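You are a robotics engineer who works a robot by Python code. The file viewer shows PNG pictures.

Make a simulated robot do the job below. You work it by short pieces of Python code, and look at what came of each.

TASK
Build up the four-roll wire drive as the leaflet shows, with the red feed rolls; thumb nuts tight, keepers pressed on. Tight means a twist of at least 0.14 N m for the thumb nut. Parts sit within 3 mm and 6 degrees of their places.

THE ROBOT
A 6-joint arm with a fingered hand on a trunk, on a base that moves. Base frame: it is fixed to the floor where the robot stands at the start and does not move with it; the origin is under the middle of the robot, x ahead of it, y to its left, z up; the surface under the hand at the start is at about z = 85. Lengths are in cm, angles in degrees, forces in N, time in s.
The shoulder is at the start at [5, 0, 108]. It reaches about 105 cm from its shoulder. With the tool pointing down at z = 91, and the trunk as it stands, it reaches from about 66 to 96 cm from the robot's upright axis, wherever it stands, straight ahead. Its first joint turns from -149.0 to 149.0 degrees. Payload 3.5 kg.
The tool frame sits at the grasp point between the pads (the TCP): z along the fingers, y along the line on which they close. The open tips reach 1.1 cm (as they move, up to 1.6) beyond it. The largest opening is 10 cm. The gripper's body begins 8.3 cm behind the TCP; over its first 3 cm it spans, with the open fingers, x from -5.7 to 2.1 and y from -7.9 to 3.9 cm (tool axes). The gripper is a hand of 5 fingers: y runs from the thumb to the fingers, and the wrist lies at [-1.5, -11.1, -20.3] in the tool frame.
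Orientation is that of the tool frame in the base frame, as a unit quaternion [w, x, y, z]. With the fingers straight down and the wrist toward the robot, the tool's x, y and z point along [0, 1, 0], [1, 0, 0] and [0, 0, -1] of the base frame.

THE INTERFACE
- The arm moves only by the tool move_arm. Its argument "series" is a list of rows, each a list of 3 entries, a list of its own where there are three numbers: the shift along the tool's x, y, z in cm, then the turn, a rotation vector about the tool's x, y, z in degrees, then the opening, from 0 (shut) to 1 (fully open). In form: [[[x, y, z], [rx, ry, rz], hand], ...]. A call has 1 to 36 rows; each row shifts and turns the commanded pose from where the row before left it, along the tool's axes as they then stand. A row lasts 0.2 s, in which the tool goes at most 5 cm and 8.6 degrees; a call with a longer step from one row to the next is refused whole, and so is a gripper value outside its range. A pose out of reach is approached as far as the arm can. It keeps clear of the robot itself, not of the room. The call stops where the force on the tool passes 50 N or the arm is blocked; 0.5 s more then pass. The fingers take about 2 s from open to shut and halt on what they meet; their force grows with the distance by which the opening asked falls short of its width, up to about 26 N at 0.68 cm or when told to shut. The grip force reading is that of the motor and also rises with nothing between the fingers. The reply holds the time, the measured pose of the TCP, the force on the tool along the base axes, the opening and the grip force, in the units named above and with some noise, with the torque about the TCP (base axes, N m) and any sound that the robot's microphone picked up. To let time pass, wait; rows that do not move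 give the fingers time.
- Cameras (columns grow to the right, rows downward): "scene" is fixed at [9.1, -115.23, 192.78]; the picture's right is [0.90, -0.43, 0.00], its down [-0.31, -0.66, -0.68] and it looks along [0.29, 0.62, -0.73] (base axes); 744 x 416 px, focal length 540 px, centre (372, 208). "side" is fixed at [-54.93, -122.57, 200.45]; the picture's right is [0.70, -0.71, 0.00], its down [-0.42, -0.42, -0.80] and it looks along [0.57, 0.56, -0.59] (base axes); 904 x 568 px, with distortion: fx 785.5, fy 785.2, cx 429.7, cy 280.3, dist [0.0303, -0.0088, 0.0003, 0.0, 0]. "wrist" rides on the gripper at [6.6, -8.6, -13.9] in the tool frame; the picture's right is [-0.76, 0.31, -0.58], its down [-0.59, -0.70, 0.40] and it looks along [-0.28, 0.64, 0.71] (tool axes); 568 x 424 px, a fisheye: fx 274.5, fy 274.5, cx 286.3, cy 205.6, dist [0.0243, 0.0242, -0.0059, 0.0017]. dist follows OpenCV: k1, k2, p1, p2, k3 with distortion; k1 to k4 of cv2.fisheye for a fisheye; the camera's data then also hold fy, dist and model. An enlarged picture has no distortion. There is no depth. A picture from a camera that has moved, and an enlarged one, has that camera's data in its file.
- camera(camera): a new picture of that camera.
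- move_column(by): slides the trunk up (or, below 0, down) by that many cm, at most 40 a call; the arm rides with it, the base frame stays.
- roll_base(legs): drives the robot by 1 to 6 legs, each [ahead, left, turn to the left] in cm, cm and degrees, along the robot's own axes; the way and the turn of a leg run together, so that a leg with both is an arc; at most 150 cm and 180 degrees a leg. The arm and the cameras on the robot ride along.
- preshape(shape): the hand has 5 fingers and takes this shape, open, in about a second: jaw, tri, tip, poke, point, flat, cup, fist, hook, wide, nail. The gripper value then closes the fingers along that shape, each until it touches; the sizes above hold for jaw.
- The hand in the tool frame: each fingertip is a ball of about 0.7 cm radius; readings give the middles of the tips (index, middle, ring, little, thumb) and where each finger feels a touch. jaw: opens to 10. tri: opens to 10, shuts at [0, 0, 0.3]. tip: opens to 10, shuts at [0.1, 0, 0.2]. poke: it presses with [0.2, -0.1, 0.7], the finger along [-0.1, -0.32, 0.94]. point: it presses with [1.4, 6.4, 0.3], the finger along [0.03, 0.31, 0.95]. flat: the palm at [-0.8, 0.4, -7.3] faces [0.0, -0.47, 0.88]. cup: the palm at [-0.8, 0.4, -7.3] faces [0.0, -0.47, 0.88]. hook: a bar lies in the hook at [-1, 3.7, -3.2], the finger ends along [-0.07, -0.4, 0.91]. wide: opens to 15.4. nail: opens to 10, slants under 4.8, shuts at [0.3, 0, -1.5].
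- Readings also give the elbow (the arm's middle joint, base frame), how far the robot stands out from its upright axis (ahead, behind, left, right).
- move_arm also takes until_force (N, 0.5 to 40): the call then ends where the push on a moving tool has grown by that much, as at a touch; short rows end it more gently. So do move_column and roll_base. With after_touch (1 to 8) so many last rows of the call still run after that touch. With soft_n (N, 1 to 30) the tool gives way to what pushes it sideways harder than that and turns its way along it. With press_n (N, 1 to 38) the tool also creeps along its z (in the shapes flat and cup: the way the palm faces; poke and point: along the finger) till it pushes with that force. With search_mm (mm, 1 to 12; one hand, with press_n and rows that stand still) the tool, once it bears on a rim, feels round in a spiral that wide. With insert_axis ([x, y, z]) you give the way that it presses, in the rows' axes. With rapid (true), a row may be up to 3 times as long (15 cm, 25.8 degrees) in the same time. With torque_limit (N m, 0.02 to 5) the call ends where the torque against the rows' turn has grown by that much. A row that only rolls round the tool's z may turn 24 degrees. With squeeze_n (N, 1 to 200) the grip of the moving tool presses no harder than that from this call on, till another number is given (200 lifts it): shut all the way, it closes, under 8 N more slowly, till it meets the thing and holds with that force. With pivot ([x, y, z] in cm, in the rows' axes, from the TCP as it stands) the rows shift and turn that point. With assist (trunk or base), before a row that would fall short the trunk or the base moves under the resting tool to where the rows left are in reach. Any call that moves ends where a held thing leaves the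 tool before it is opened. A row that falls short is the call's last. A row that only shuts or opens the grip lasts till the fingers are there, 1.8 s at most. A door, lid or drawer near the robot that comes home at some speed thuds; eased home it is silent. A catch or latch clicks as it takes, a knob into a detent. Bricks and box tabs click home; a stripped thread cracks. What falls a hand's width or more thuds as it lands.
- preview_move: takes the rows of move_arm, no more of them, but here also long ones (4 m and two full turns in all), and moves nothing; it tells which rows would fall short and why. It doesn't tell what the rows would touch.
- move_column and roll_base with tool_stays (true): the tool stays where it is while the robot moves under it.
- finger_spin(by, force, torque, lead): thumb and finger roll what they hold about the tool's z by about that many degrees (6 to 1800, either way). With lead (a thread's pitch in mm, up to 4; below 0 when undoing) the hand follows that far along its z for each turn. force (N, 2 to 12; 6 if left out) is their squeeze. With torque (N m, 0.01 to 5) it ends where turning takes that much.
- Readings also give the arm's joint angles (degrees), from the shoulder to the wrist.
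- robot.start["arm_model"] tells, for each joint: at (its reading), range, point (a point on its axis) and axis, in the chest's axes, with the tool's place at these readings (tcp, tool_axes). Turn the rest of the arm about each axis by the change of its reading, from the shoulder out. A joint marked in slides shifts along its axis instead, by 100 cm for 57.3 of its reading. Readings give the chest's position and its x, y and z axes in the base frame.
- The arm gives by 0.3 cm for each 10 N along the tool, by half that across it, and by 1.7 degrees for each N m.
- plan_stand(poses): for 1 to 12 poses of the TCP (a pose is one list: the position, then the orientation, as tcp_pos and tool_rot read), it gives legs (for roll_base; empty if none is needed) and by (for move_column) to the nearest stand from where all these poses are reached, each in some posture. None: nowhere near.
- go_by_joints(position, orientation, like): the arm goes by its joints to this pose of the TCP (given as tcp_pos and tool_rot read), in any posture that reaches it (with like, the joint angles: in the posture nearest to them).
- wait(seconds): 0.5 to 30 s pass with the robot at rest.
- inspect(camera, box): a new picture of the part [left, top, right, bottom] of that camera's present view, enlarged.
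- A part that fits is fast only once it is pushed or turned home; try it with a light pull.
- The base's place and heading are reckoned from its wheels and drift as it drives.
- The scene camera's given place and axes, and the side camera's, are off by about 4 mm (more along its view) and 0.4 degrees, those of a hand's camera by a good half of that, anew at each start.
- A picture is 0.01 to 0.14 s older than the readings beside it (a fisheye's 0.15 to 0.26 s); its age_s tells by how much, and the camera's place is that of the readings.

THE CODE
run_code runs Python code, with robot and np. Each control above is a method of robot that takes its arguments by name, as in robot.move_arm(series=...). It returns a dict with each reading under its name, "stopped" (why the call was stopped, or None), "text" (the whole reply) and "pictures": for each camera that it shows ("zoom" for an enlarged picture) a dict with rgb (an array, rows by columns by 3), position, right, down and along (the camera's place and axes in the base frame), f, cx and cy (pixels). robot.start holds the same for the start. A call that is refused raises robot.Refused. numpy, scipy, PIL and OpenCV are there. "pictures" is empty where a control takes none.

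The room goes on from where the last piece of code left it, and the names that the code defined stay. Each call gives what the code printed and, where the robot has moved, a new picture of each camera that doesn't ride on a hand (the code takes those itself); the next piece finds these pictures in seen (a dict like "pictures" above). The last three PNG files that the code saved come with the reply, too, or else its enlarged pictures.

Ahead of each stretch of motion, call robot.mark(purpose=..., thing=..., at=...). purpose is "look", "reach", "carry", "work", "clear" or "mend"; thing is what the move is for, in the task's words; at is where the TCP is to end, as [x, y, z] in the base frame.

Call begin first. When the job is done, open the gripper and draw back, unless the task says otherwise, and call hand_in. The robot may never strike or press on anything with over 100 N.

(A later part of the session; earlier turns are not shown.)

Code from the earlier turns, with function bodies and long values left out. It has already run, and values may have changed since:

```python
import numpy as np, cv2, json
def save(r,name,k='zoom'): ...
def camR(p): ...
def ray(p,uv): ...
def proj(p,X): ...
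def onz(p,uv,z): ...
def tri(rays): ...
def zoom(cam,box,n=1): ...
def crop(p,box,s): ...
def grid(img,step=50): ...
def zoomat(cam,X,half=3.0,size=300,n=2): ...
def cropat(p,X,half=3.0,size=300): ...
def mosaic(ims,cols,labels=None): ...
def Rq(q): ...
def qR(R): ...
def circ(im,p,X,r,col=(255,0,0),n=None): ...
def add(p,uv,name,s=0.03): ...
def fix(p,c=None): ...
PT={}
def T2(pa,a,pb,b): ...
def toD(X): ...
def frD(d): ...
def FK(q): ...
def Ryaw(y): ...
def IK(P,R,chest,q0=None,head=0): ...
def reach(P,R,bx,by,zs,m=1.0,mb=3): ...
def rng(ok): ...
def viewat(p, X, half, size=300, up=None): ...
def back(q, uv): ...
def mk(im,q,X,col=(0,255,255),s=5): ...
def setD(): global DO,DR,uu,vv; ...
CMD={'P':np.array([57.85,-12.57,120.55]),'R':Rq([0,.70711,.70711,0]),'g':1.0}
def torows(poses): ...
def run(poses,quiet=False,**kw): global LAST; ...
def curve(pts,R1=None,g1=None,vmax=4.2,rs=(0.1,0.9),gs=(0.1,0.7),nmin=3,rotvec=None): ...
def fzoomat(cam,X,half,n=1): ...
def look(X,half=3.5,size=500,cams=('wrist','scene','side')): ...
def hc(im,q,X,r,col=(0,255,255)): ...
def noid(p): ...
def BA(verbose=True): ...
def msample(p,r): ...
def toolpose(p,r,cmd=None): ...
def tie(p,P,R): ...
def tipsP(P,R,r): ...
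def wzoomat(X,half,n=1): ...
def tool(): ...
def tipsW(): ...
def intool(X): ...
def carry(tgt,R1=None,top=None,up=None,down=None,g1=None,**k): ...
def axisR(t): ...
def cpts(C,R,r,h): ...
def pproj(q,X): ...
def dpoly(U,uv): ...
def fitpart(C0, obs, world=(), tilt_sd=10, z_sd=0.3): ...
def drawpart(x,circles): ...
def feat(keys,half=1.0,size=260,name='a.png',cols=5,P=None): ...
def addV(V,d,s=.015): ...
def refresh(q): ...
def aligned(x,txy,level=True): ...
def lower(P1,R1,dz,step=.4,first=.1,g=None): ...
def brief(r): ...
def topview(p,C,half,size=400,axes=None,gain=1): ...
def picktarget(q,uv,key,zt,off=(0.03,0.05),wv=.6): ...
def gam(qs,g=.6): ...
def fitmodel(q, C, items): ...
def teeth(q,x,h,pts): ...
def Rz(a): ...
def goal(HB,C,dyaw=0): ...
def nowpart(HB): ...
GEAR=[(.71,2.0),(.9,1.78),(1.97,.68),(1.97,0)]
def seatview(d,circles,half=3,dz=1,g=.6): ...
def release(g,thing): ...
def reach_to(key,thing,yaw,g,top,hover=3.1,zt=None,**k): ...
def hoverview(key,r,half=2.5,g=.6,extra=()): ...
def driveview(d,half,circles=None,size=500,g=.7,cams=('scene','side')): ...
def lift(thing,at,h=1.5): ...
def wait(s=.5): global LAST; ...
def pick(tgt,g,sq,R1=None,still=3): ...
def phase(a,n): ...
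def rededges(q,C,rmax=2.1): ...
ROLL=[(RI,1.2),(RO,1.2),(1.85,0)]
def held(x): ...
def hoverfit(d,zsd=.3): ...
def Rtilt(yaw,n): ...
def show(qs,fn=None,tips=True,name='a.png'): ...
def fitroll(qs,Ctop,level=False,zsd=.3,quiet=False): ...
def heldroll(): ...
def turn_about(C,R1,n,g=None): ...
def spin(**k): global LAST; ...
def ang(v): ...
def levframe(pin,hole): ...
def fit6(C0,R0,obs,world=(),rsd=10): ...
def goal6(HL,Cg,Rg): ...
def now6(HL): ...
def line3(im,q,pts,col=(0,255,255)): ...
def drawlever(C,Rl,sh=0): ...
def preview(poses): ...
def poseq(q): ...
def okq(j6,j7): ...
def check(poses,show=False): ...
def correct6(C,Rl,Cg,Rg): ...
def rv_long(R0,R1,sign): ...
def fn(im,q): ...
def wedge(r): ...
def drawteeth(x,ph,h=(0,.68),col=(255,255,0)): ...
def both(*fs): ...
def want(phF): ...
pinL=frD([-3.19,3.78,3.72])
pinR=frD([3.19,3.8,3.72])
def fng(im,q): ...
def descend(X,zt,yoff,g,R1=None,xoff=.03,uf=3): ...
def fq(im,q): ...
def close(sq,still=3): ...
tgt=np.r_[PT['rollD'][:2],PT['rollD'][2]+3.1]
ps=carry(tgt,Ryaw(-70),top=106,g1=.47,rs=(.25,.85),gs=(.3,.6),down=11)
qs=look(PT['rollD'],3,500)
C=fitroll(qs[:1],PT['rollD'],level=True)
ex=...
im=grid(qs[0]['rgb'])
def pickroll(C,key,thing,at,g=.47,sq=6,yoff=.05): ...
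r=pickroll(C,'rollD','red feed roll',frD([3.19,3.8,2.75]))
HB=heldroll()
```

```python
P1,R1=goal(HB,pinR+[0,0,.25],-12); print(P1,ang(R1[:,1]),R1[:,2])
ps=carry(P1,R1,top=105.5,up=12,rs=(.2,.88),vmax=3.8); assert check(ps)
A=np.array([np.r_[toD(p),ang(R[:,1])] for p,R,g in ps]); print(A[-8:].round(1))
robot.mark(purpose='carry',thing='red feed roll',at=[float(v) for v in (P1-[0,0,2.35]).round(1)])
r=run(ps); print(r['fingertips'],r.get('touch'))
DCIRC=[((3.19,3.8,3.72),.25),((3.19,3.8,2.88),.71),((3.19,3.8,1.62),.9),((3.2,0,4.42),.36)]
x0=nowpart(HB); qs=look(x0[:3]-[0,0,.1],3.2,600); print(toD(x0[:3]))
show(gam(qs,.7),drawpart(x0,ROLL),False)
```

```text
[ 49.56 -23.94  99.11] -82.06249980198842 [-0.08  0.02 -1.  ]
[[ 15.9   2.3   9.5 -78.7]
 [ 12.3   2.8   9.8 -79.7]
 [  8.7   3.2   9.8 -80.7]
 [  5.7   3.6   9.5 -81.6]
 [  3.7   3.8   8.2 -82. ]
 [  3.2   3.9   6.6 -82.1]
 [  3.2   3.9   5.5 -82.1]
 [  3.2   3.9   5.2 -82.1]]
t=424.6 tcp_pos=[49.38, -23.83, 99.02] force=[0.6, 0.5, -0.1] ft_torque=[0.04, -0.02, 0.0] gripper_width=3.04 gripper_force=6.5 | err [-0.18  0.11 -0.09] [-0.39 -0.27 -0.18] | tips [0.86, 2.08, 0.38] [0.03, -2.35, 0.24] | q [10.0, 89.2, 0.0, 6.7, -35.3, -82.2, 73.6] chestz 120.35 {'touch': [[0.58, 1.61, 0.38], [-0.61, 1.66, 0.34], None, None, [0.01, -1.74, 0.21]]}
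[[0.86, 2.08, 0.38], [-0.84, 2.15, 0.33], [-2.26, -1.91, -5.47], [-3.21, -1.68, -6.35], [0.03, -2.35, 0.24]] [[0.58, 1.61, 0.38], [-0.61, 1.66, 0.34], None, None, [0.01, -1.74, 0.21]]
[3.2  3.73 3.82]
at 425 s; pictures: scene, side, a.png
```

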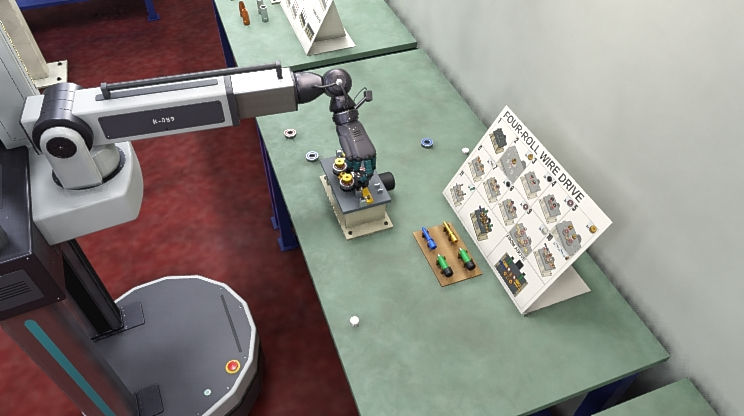

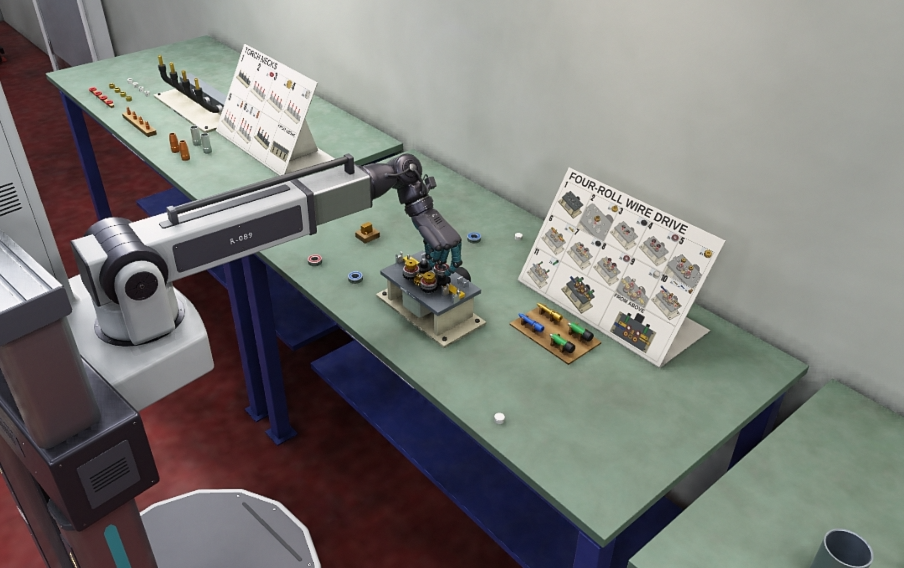

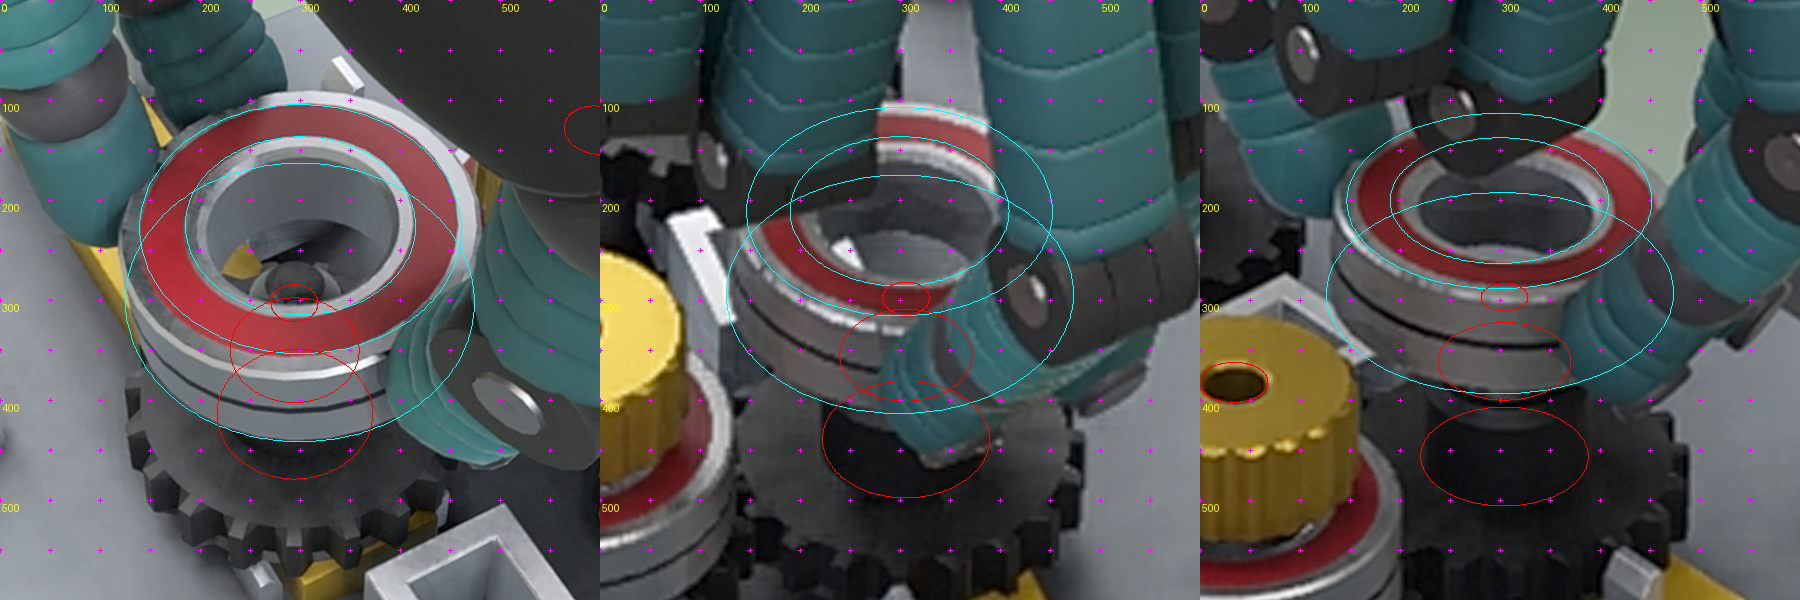

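```python
x=fitroll(qs,x0[:3]+[0.08,0,1.2],zsd=.1); show(gam(qs,.7),drawpart(x,ROLL),False)
```

```text
wrist 182 [ 49.42 -23.92  98.94]
scene 84 [ 49.52 -24.03  98.94]
side 111 [ 49.49 -23.97  98.94]
bottom [ 49.4  -23.89  97.64] D [3.16 3.72 3.72] tilt [0.83 4.84] wrist shift [ 0.1   0.07 -0.03] sd [0.02 0.02 0.02 0.33 0.33] rms 0.51
at 425 s; pictures: a.png
```

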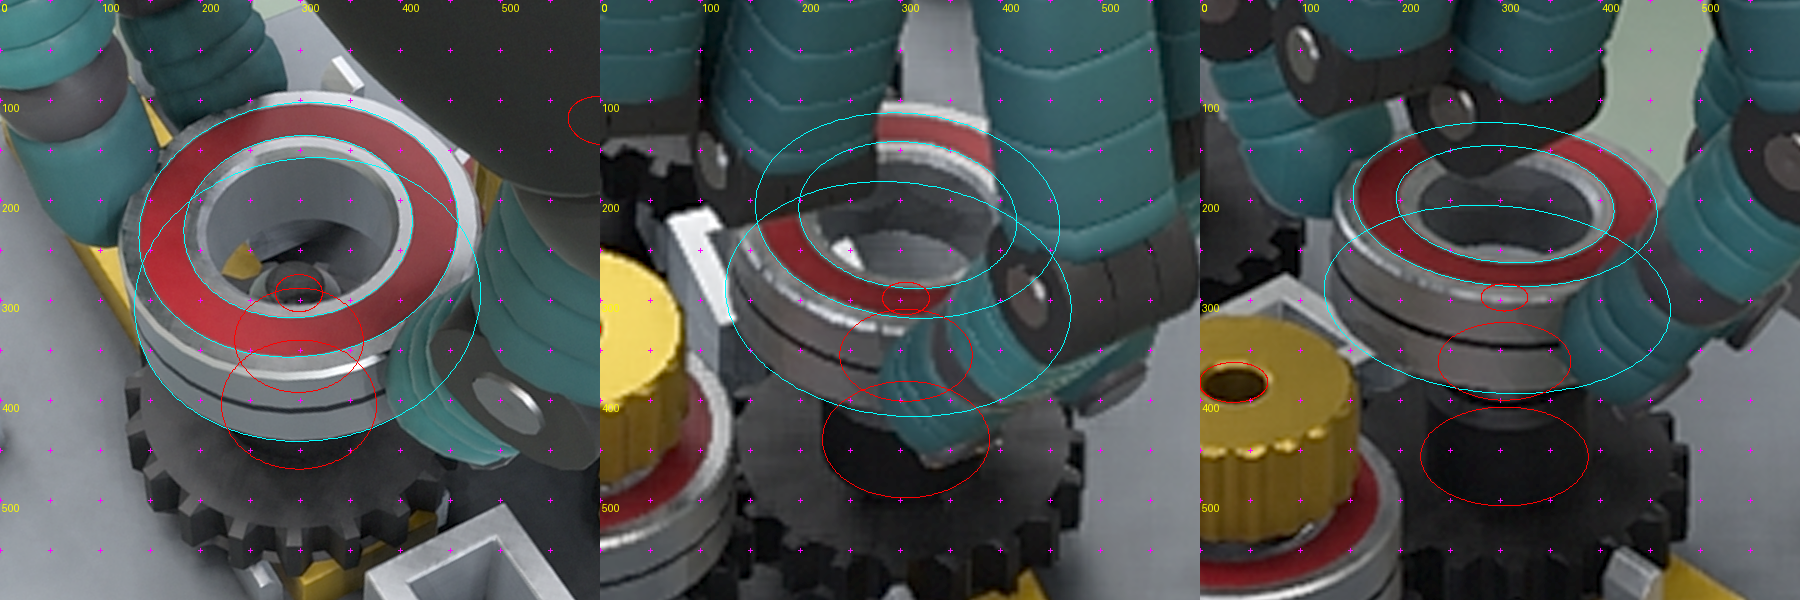

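```python
HB=held(x); print(HB[1][:,2])
P1,R1=aligned(x,frD([3.19,3.82,0])); print(P1-CMD['P'],R1[:,2])
dz=toD(x[:3])[2]-1.62
r=run(lower(P1,R1,dz,step=.3,first=.25),until_force=3); print(r['fingertips'],r.get('touch'))
xn=nowpart(HB); print(toD(xn[:3]))
qs=look(frD([3.19,3.3,2.2]),3.6,640); show(gam(qs,.7),drawpart(np.r_[frD([3.19,3.8,1.62]),np.zeros(5)],ROLL),False)
```

```text
[ 0.01  0.   -1.  ]
[-0.02 -0.02  0.  ] [ 0.01  0.01 -1.  ]
t=426.9 tcp_pos=[49.5, -24.04, 96.81] force=[0.1, 0.3, -1.3] ft_torque=[-0.02, 0.02, -0.04] gripper_width=3.07 gripper_force=6.0 | err [-0.04 -0.08 -0.2 ] [-0.36 -0.3  -0.22] | tips [0.86, 2.08, 0.38] [0.04, -2.48, 0.16] | q [10.0, 86.7, 0.0, 5.8, -36.2, -76.1, 78.0] chestz 120.36 {'touch': [[0.65, 1.57, 0.4], [-0.58, 1.7, 0.34], None, None, [-0.01, -1.85, 0.18]]}
[[0.86, 2.08, 0.38], [-0.83, 2.12, 0.34], [-2.26, -1.91, -5.47], [-3.21, -1.68, -6.35], [0.04, -2.48, 0.16]] [[0.65, 1.57, 0.4], [-0.58, 1.7, 0.34], None, None, [-0.01, -1.85, 0.18]]
[3.3  3.77 1.64]
at 427 s; pictures: scene, side, a.png
```

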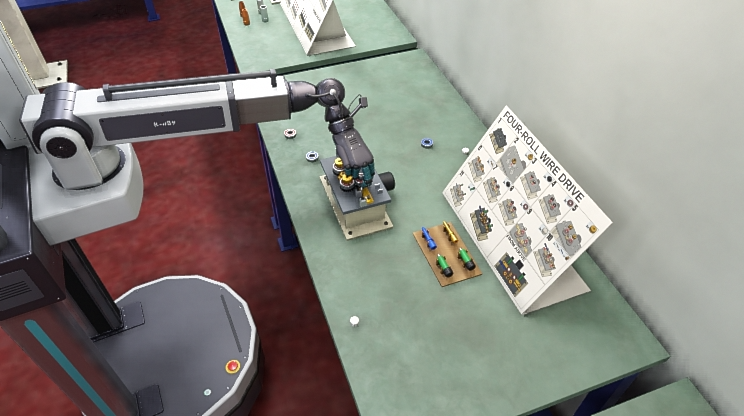

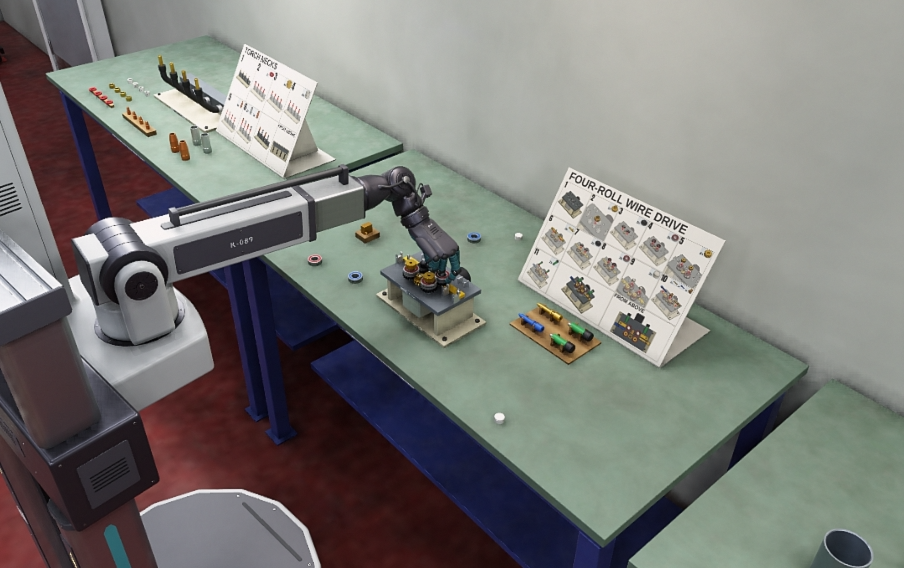

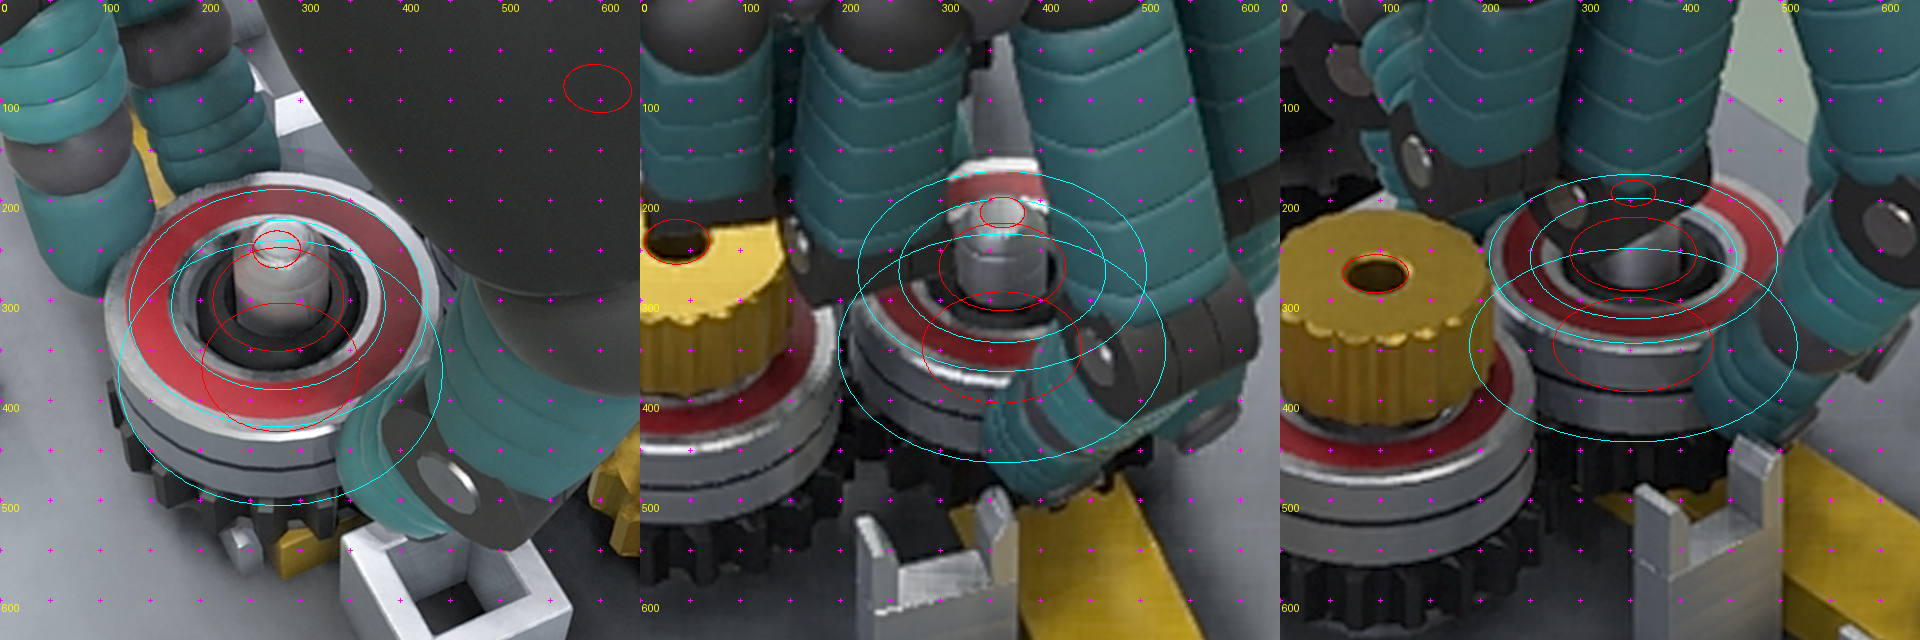

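```python
r=release(.46,'red feed roll'); print(r['fingertips'],r.get('touch'))
qs=look(frD([3.19,3.3,2.2]),3.6,640); show(gam(qs,.7),drawpart(np.r_[frD([3.19,3.8,1.62]),np.zeros(5)],ROLL),False)
```

```text
t=428.6 tcp_pos=[49.49, -24.04, 96.84] force=[0.5, -0.5, 0.6] ft_torque=[-0.03, 0.03, 0.01] gripper_width=4.67 gripper_force=0.1 | err [-0.05 -0.08 -0.17] [-0.36 -0.3  -0.22] | tips [0.94, 3.02, 0.35] [0.05, -3.07, 0.29] | q [10.0, 86.8, 0.0, 5.8, -36.2, -76.1, 78.0] chestz 120.36 {'mean force': [-0.1, -0.04, -0.25]}
[[0.94, 3.02, 0.35], [-0.93, 3.01, 0.28], [-2.45, -1.7, -4.19], [-3.38, -1.58, -4.96], [0.05, -3.07, 0.29]] None
at 429 s; pictures: scene, side, a.png
```

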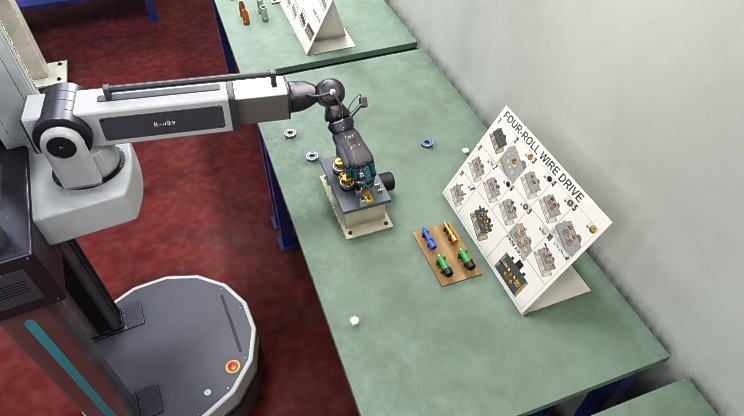

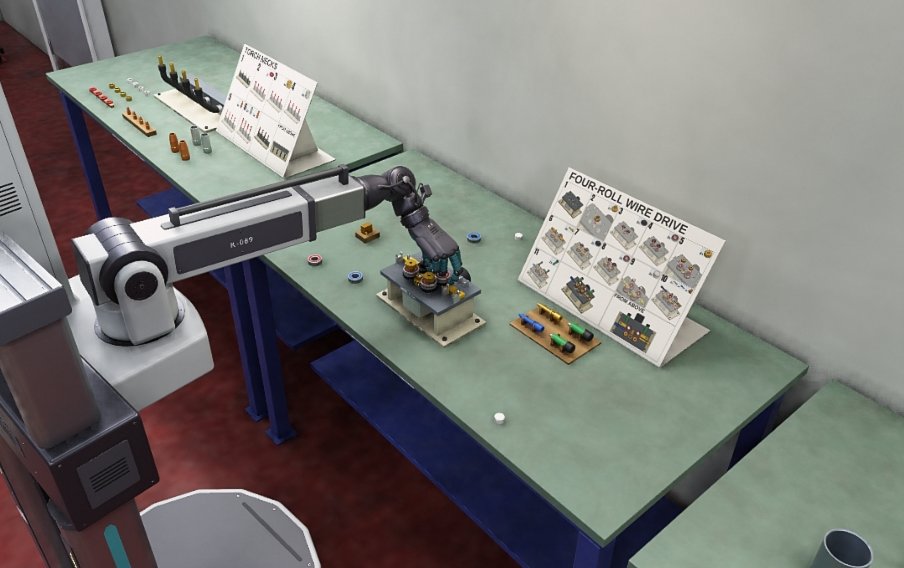

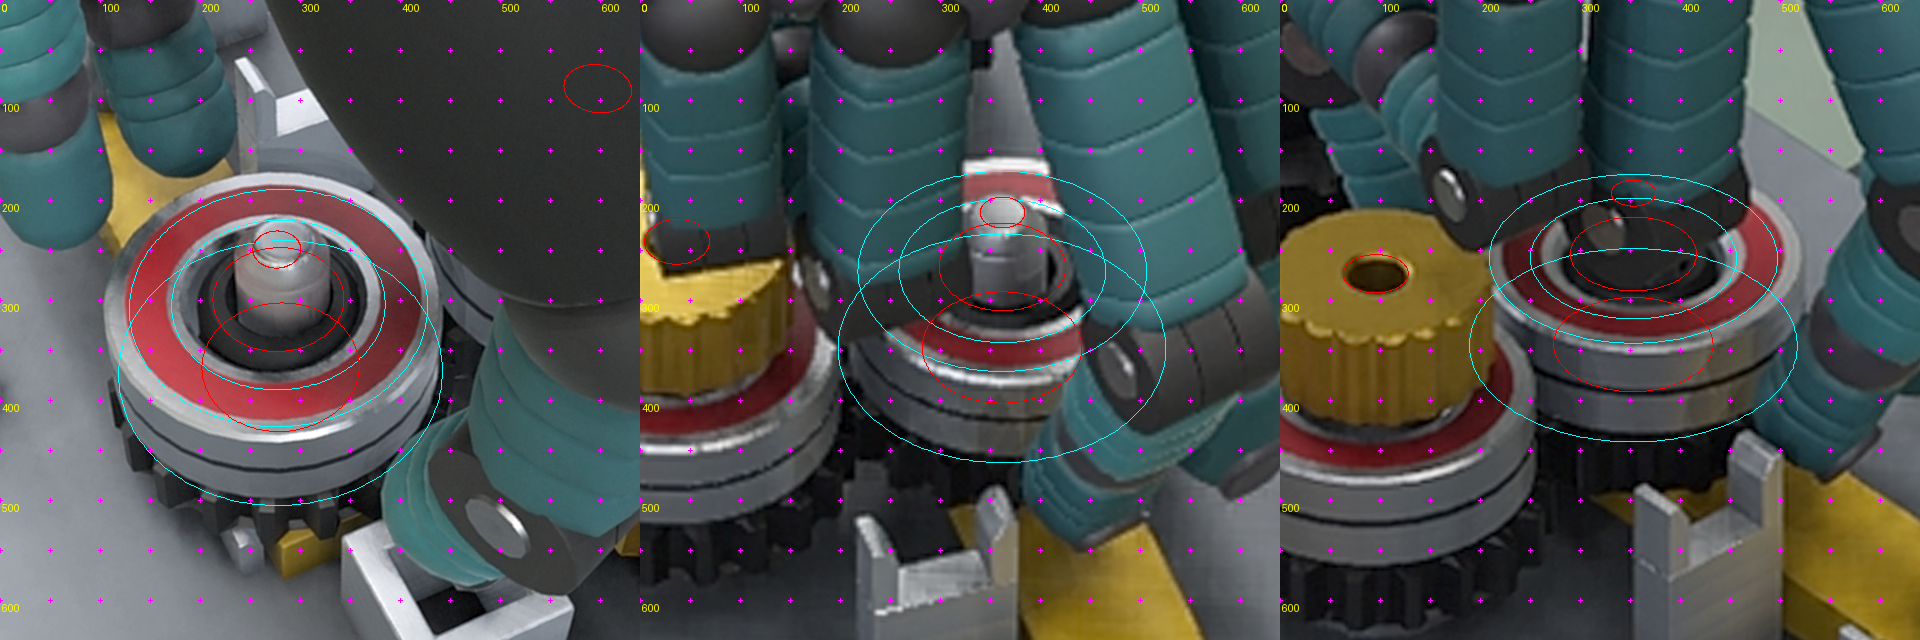

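```python
tgt=np.r_[PT['rollA'][:2],PT['rollA'][2]+3.1]
ps=carry(tgt,Ryaw(-58),top=106.5,g1=.47,rs=(.25,.85),gs=(.3,.6),down=12)
assert check(ps)
A=np.array([np.r_[toD(p),ang(R[:,1])] for p,R,g in ps]); print(A.round(1))
assert all(np.linalg.norm((p-CMD['P'])[:2])<.45 for p,R,g in ps if p[2]<99.8 and p[1]<-3)
robot.mark(purpose='reach',thing='red feed roll',at=[float(v) for v in np.r_[tgt[:2],86.1].round(1)])
r=run(ps)
qs=look(PT['rollA'],3,500); C=fitroll(qs[:1],PT['rollA'],level=True); print(C-PT['rollA'])
ex=driveview([1,2.5,2],5,[((3.19,3.8,3.72),.25),((-3.19,3.78,3.72),.25),((3.19,3.8,2.82),1.62),((3.2,0,2.82),1.62)],500,g=.7)
im=grid(qs[0]['rgb']); hc(im,qs[0],C,1.16); hc(im,qs[0],C,1.62); mosaic([im]+ex,3).save('a.png')
qq=look(frD([3.19,3.8,2.6]),2.6,500,('scene','side')); xx=fitroll(qq,frD([3.19,3.85,2.85]))
qq=look(frD([3.2,0,2.6]),2.6,500,('scene','side')); xx=fitroll(qq,frD([3.2,0,2.85]))
```

```text
[[  3.2   3.9   3.6 -82. ]
 [  3.2   3.9   5.  -82. ]
 [  2.9   3.8   7.4 -82. ]
 [  0.8   3.2   9.8 -82. ]
 [ -3.1   2.1  10.5 -81.5]
 [ -7.    0.9  10.5 -79.3]
 [-11.   -0.2  10.2 -76.5]
 [-14.9  -1.3   9.7 -73.7]
 [-18.8  -2.4   9.1 -71. ]
 [-22.7  -3.5   8.3 -68.2]
 [-26.5  -4.6   7.2 -65.4]
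 [-30.2  -5.7   5.7 -62.7]
 [-33.   -6.5   2.9 -59.9]
 [-34.   -6.7  -0.3 -58.2]
 [-34.1  -6.8  -2.7 -58. ]
 [-34.1  -6.8  -4.2 -58. ]
 [-34.1  -6.8  -4.6 -58. ]]
t=432.6 tcp_pos=[42.5, 14.19, 88.86] force=[0.2, 0.1, -0.2] ft_torque=[0.03, 0.0, 0.0] gripper_width=4.71 gripper_force=0.0 | err [ 0.08  0.01 -0.41] [-0.2  -0.54  0.05] | tips [0.94, 3.02, 0.35] [0.11, -3.08, 0.26] | q [-29.4, 78.0, 0.0, 3.4, -38.2, -78.7, 95.4] chestz 120.27 {}
wrist 189 [42.45 14.18 86.17]
[ 0.03 -0.    0.  ]
scene 219 [ 49.57 -23.93  96.77]
side 204 [ 49.59 -23.96  96.77]
bottom [ 49.55 -23.99  95.6 ] D [3.26 3.88 1.68] tilt [-0.62  0.38] wrist shift [0. 0. 0.] sd [0.02 0.02 0.02 0.33 0.37] rms 0.84
scene 72 [ 45.7  -23.41  96.77]
side 79 [ 45.73 -23.44  96.77]
bottom [ 45.67 -23.51  95.6 ] D [ 3.14 -0.03  1.68] tilt [-1.36  0.44] wrist shift [0. 0. 0.] sd [0.02 0.02 0.02 0.38 0.44] rms 0.68
at 433 s; pictures: scene, side, a.png
```

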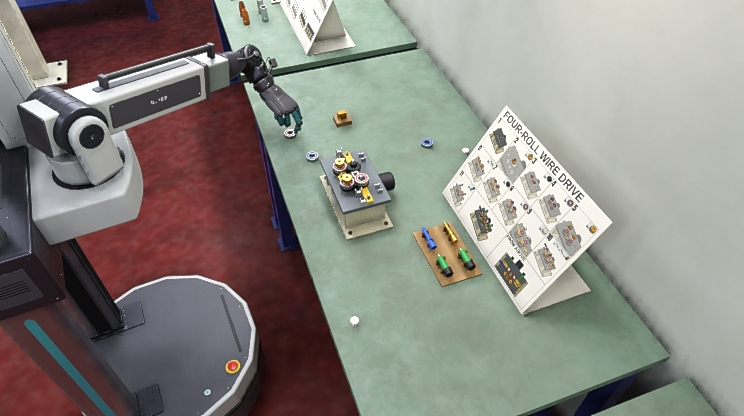

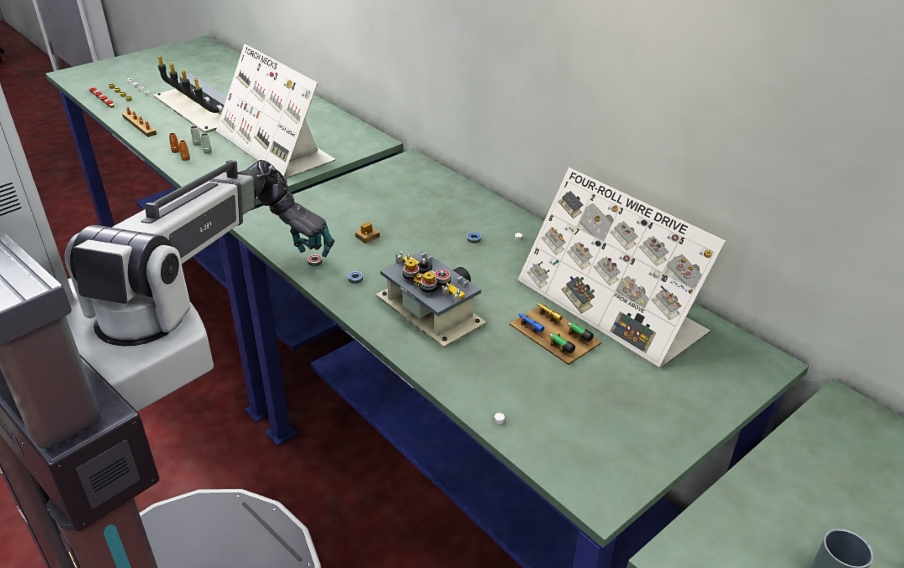

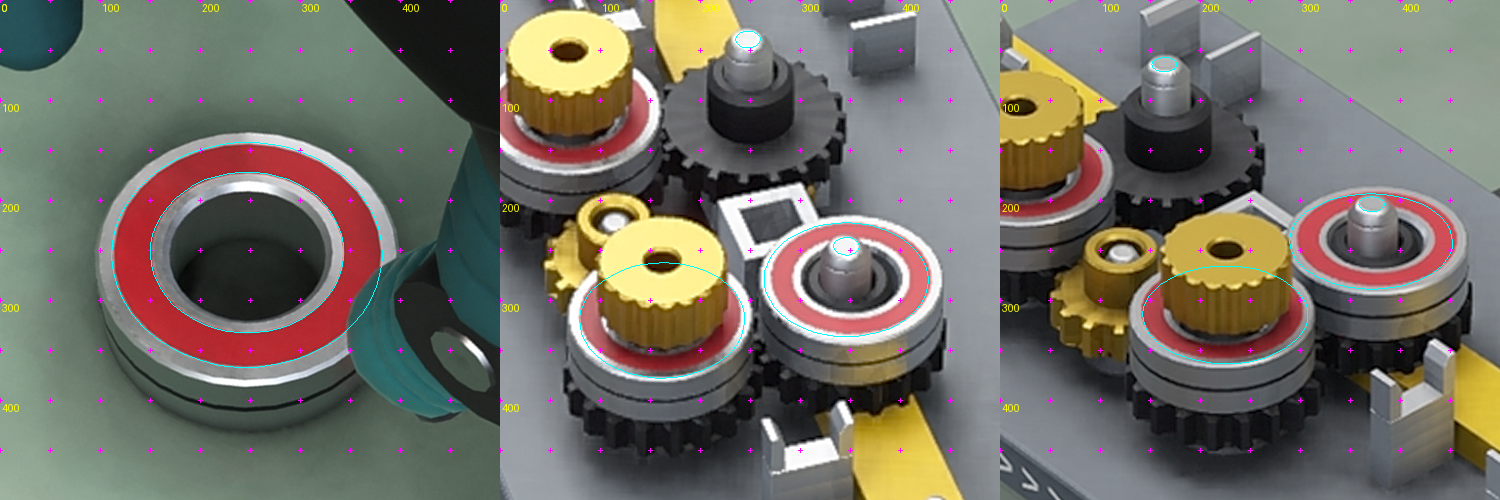

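```python
r=pickroll(C,'rollA','red feed roll',frD([-3.19,3.78,2.8]))
HB=heldroll()
```

```text
t=434.6 tcp_pos=[42.51, 14.3, 86.18] force=[0.8, 1.3, 2.4] ft_torque=[0.07, 0.02, -0.03] gripper_width=4.68 gripper_force=0.0 | err [ 0.14  0.09 -0.31] [-0.09 -0.5   0.05] | tips [0.94, 3.02, 0.35] [0.11, -3.08, 0.26] | q [-29.4, 75.3, 0.0, 3.8, -38.5, -76.6, 97.1] chestz 120.27 {'stopped': "stopped in row 5: the force on the tool changed by as much as was asked; the commanded pose now lies on the row's line, as far along as the tool got", 'touch': [None, None, None, None, [0.5, -3.37, 1.2]]}
t=437.1 tcp_pos=[42.49, 14.31, 86.17] force=[0.0, 0.8, 1.7] ft_torque=[0.04, -0.01, 0.04] gripper_width=2.66 gripper_force=5.6 | err [ 0.12  0.1  -0.01] [-0.09 -0.5   0.05] | tips [0.98, 1.7, 0.36] [-0.02, -2.76, 0.31] | q [-29.4, 75.3, 0.0, 3.7, -38.5, -76.6, 97.1] chestz 120.27 {'mean force': [-0.16, 0.42, 1.98], 'touch': [[0.78, 1.24, 0.48], [-0.72, 1.44, 0.42], None, None, [-0.05, -2.23, 0.39]]}
[[0.98, 1.7, 0.36], [-0.82, 1.94, 0.39], [-2.33, -2.0, -5.15], [-3.25, -1.69, -6.09], [-0.02, -2.76, 0.31]]
t=438.3 tcp_pos=[42.55, 14.28, 87.66] force=[0.0, -0.6, -0.7] ft_torque=[-0.05, 0.03, -0.03] gripper_width=2.66 gripper_force=6.2 | err [ 0.18  0.07 -0.01] [-0.09 -0.5   0.05] | tips [0.98, 1.7, 0.36] [0.01, -2.61, 0.28] | q [-29.4, 76.8, 0.0, 3.6, -38.3, -77.8, 96.1] chestz 120.26 {'touch': [[0.75, 1.24, 0.42], [-0.68, 1.38, 0.42], None, None, [-0.06, -2.08, 0.34]]}
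[[0.98, 1.7, 0.36], [-0.82, 1.94, 0.39], [-2.32, -1.92, -5.35], [-3.14, -1.61, -6.25], [0.01, -2.61, 0.28]]
wrist 207 [42.38 14.47 87.54]
scene 129 [42.34 14.56 87.54]
side 136 [42.42 14.57 87.54]
bottom [42.27 14.41 86.44] D [-34.3   -6.95  -7.48] tilt [-0.71  1.62] wrist shift [-0.06  0.03  0.19] sd [0.02 0.03 0.02 0.32 0.34] rms 0.61
[-0.23 -0.25  1.38] [ 0.02  0.02 -1.  ]
at 438 s; pictures: scene, side, a.png
```

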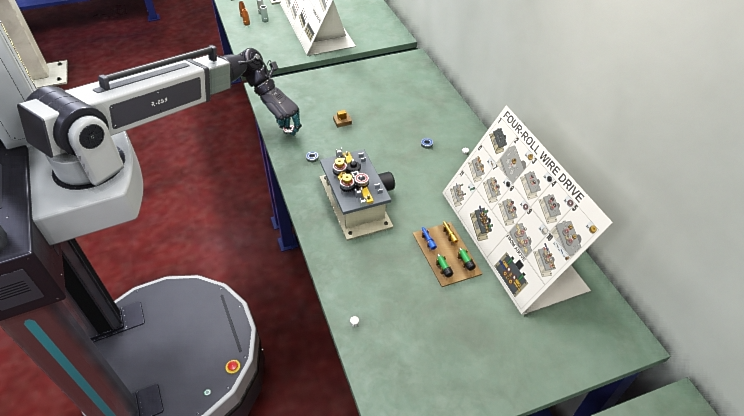

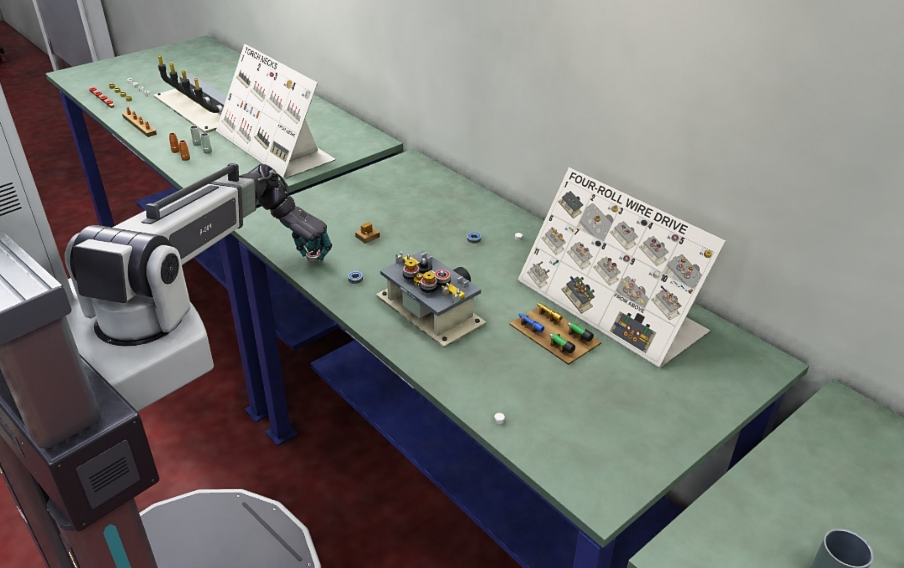

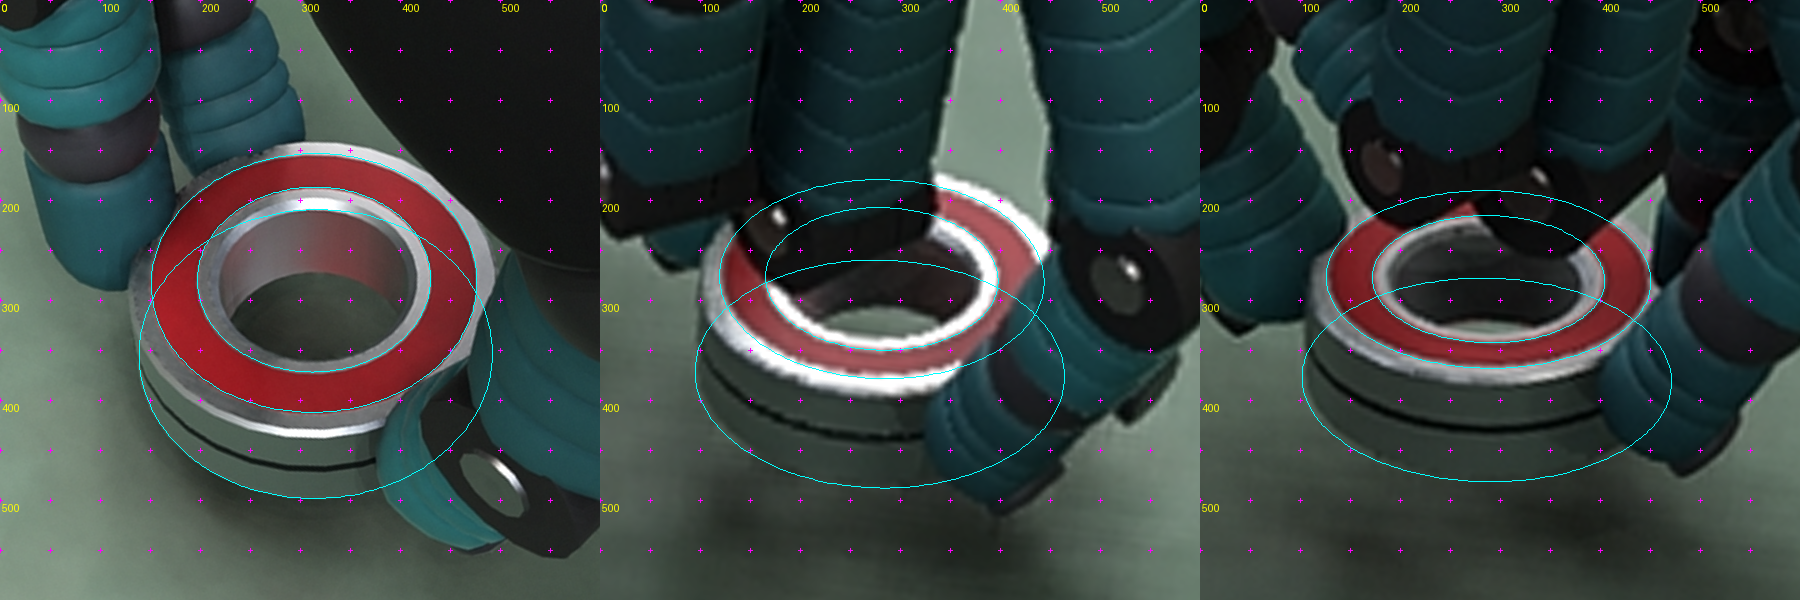

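```python
HB=(np.array([-.17,-.3,1.24]),np.diag([1.,-1,-1]))
P1,R1=goal(HB,pinL+[0,0,.25],-37); print(P1,ang(R1[:,1]),R1[:,2])
ps=carry(P1,R1,top=105.5,up=13,rs=(.2,.88),vmax=3.8); assert check(ps)
A=np.array([np.r_[toD(p),ang(R[:,1])] for p,R,g in ps]); print(A.round(1))
assert all(a[2]>7.2 for a in A if -16<a[0]<-4.2)
robot.mark(purpose='carry',thing='red feed roll',at=[float(v) for v in (P1-[0,0,2.3]).round(1)])
r=run(ps); print(r['fingertips'],r.get('touch'))
DCIRC=[((-3.19,3.78,3.72),.25),((-3.19,3.78,2.88),.71),((-3.19,3.78,1.66),.9),((-3.2,0,4.42),.36)]
x0=nowpart(HB); qs=look(x0[:3]-[0,0,.1],3.2,600); print(toD(x0[:3]))
x=fitroll(qs,x0[:3]+[0,0,1.2],zsd=.1); show(gam(qs,.7),drawpart(x,ROLL),False)
```

```text
[ 50.2  -17.89  99.13] -95.0008160489187 [-0.    0.01 -1.  ]
[[-34.1  -6.8  -5.8 -58. ]
 [-34.1  -6.8  -4.6 -58. ]
 [-34.1  -6.8  -2.4 -58. ]
 [-33.7  -6.7   0.5 -58.4]
 [-32.2  -6.2   3.6 -60.8]
 [-29.4  -5.2   5.7 -64.5]
 [-26.2  -4.1   7.  -68.3]
 [-23.   -3.    7.9 -72.1]
 [-19.6  -1.8   8.6 -75.8]
 [-16.3  -0.7   9.2 -79.6]
 [-12.9   0.5   9.7 -83.4]
 [ -9.5   1.7   9.9 -87.1]
 [ -6.1   2.8   9.9 -90.9]
 [ -3.6   3.7   8.9 -94. ]
 [ -2.9   3.9   6.9 -95. ]
 [ -2.9   4.    5.6 -95. ]
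 [ -2.9   4.    5.2 -95. ]]
t=442.2 tcp_pos=[50.05, -17.88, 99.37] force=[-0.1, 0.2, -0.2] ft_torque=[0.01, 0.02, 0.0] gripper_width=2.52 gripper_force=5.9 | err [-0.15  0.01  0.24] [-0.41 -0.32 -0.04] | tips [0.98, 1.7, 0.36] [0.01, -2.74, 0.29] | q [3.5, 89.4, 0.0, 7.2, -36.9, -90.3, 91.7] chestz 120.33 {'touch': [[0.82, 1.22, 0.41], [-0.77, 1.43, 0.49], None, None, [-0.11, -2.04, 0.31]]}
[[0.98, 1.7, 0.36], [-0.94, 1.95, 0.45], [-2.32, -1.92, -5.35], [-3.14, -1.61, -6.25], [0.01, -2.74, 0.29]] [[0.82, 1.22, 0.41], [-0.77, 1.43, 0.49], None, None, [-0.11, -2.04, 0.31]]
[-3.14  3.75  4.12]
wrist 210 [ 50.07 -17.56  99.24]
scene 53 [ 50.06 -17.52  99.24]
side 94 [ 50.06 -17.58  99.24]
bottom [ 50.04 -17.53  98.04] D [-3.23  3.77  4.12] tilt [0.84 0.66] wrist shift [0.04 0.06 0.09] sd [0.02 0.02 0.02 0.45 0.32] rms 0.66
at 442 s; pictures: scene, side, a.png
```

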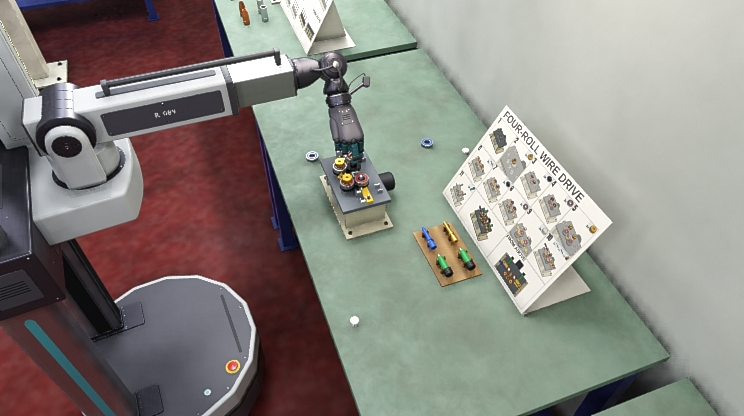

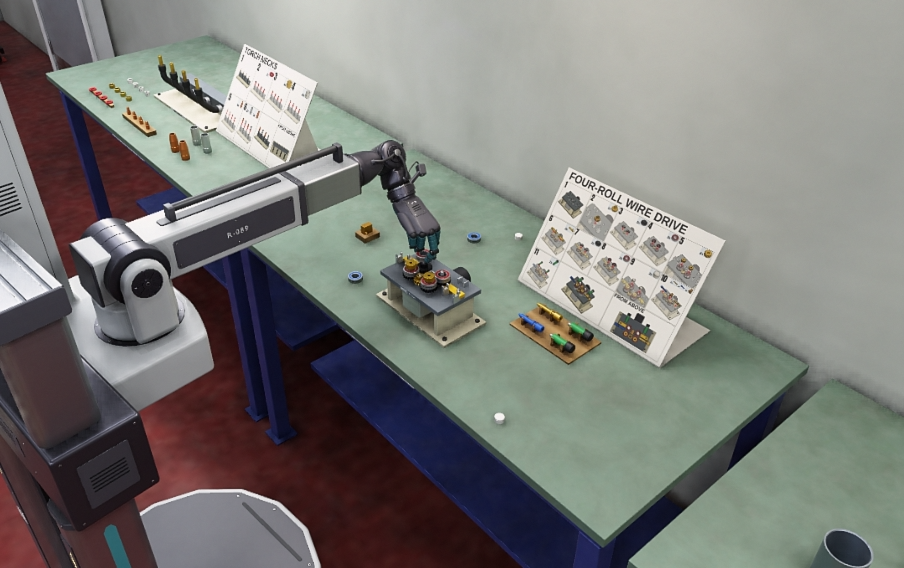

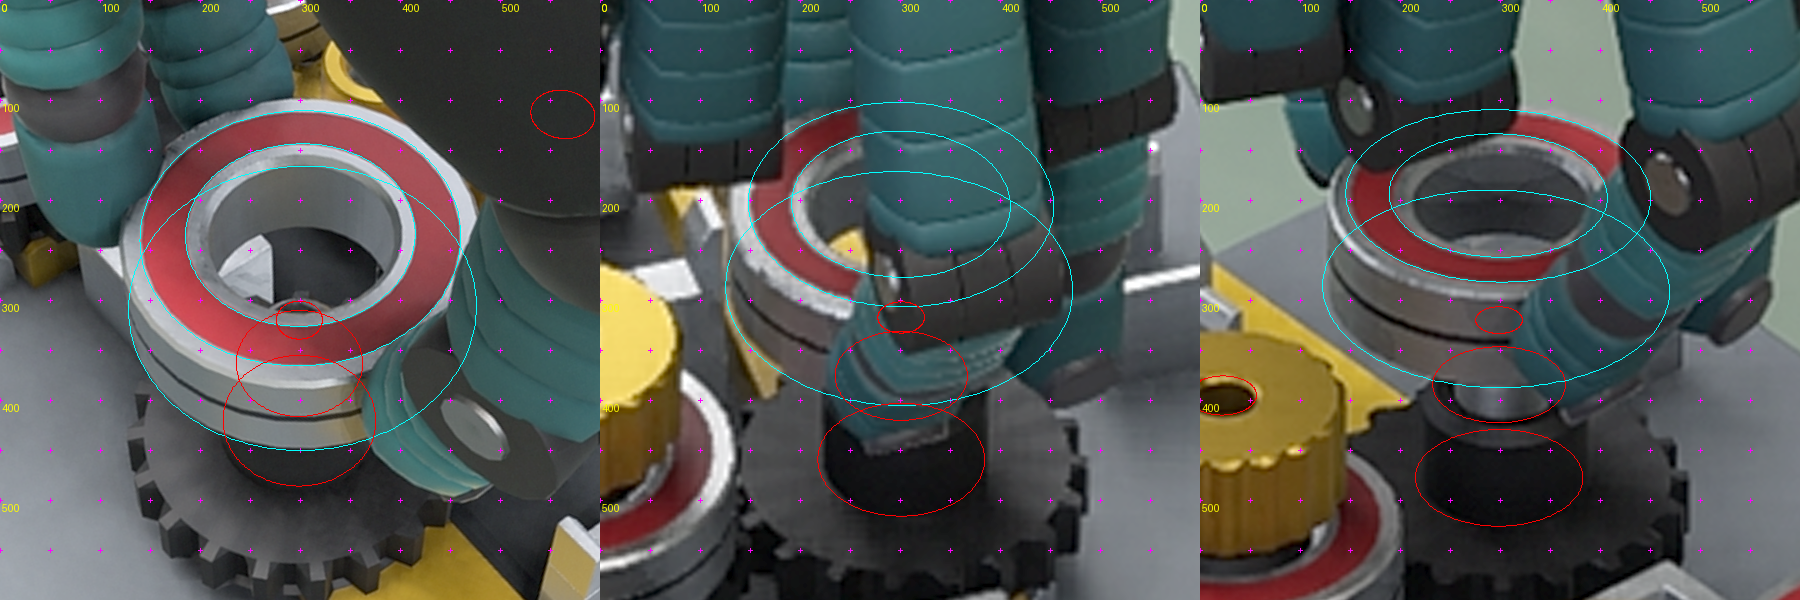

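```python
HB=held(x)
P1,R1=aligned(x,frD([-3.18,3.84,0])); print(P1-CMD['P'],R1[:,2])
dz=toD(x[:3])[2]-1.7
r=run(lower(P1,R1,dz,step=.32,first=.2),until_force=3); print(r['fingertips'],r.get('touch'))
xn=nowpart(HB); print(toD(xn[:3]))
qs=look(frD([-3.19,3.3,2.2]),3.6,640); show(gam(qs,.7),drawpart(np.r_[frD([-3.19,3.82,1.68]),np.zeros(5)],ROLL),False)
```

```text
[ 0.05 -0.03  0.01] [ 0.01 -0.01 -1.  ]
t=444.5 tcp_pos=[50.35, -18.01, 96.96] force=[-0.2, -0.3, -1.9] ft_torque=[-0.01, -0.01, -0.02] gripper_width=2.51 gripper_force=6.4 | err [ 0.1  -0.09  0.25] [-0.16  0.02 -0.16] | tips [0.98, 1.7, 0.36] [0.01, -2.74, 0.29] | q [3.4, 86.9, 0.0, 7.2, -37.6, -88.3, 93.5] chestz 120.32 {'touch': [[0.78, 1.2, 0.39], [-0.8, 1.32, 0.4], None, None, [-0.04, -2.03, 0.26]]}
[[0.98, 1.7, 0.36], [-0.94, 1.95, 0.45], [-2.32, -1.92, -5.35], [-3.14, -1.61, -6.25], [0.01, -2.74, 0.29]] [[0.78, 1.2, 0.39], [-0.8, 1.32, 0.4], None, None, [-0.04, -2.03, 0.26]]
[-3.12  3.89  1.61]
at 444 s; pictures: scene, side, a.png
```

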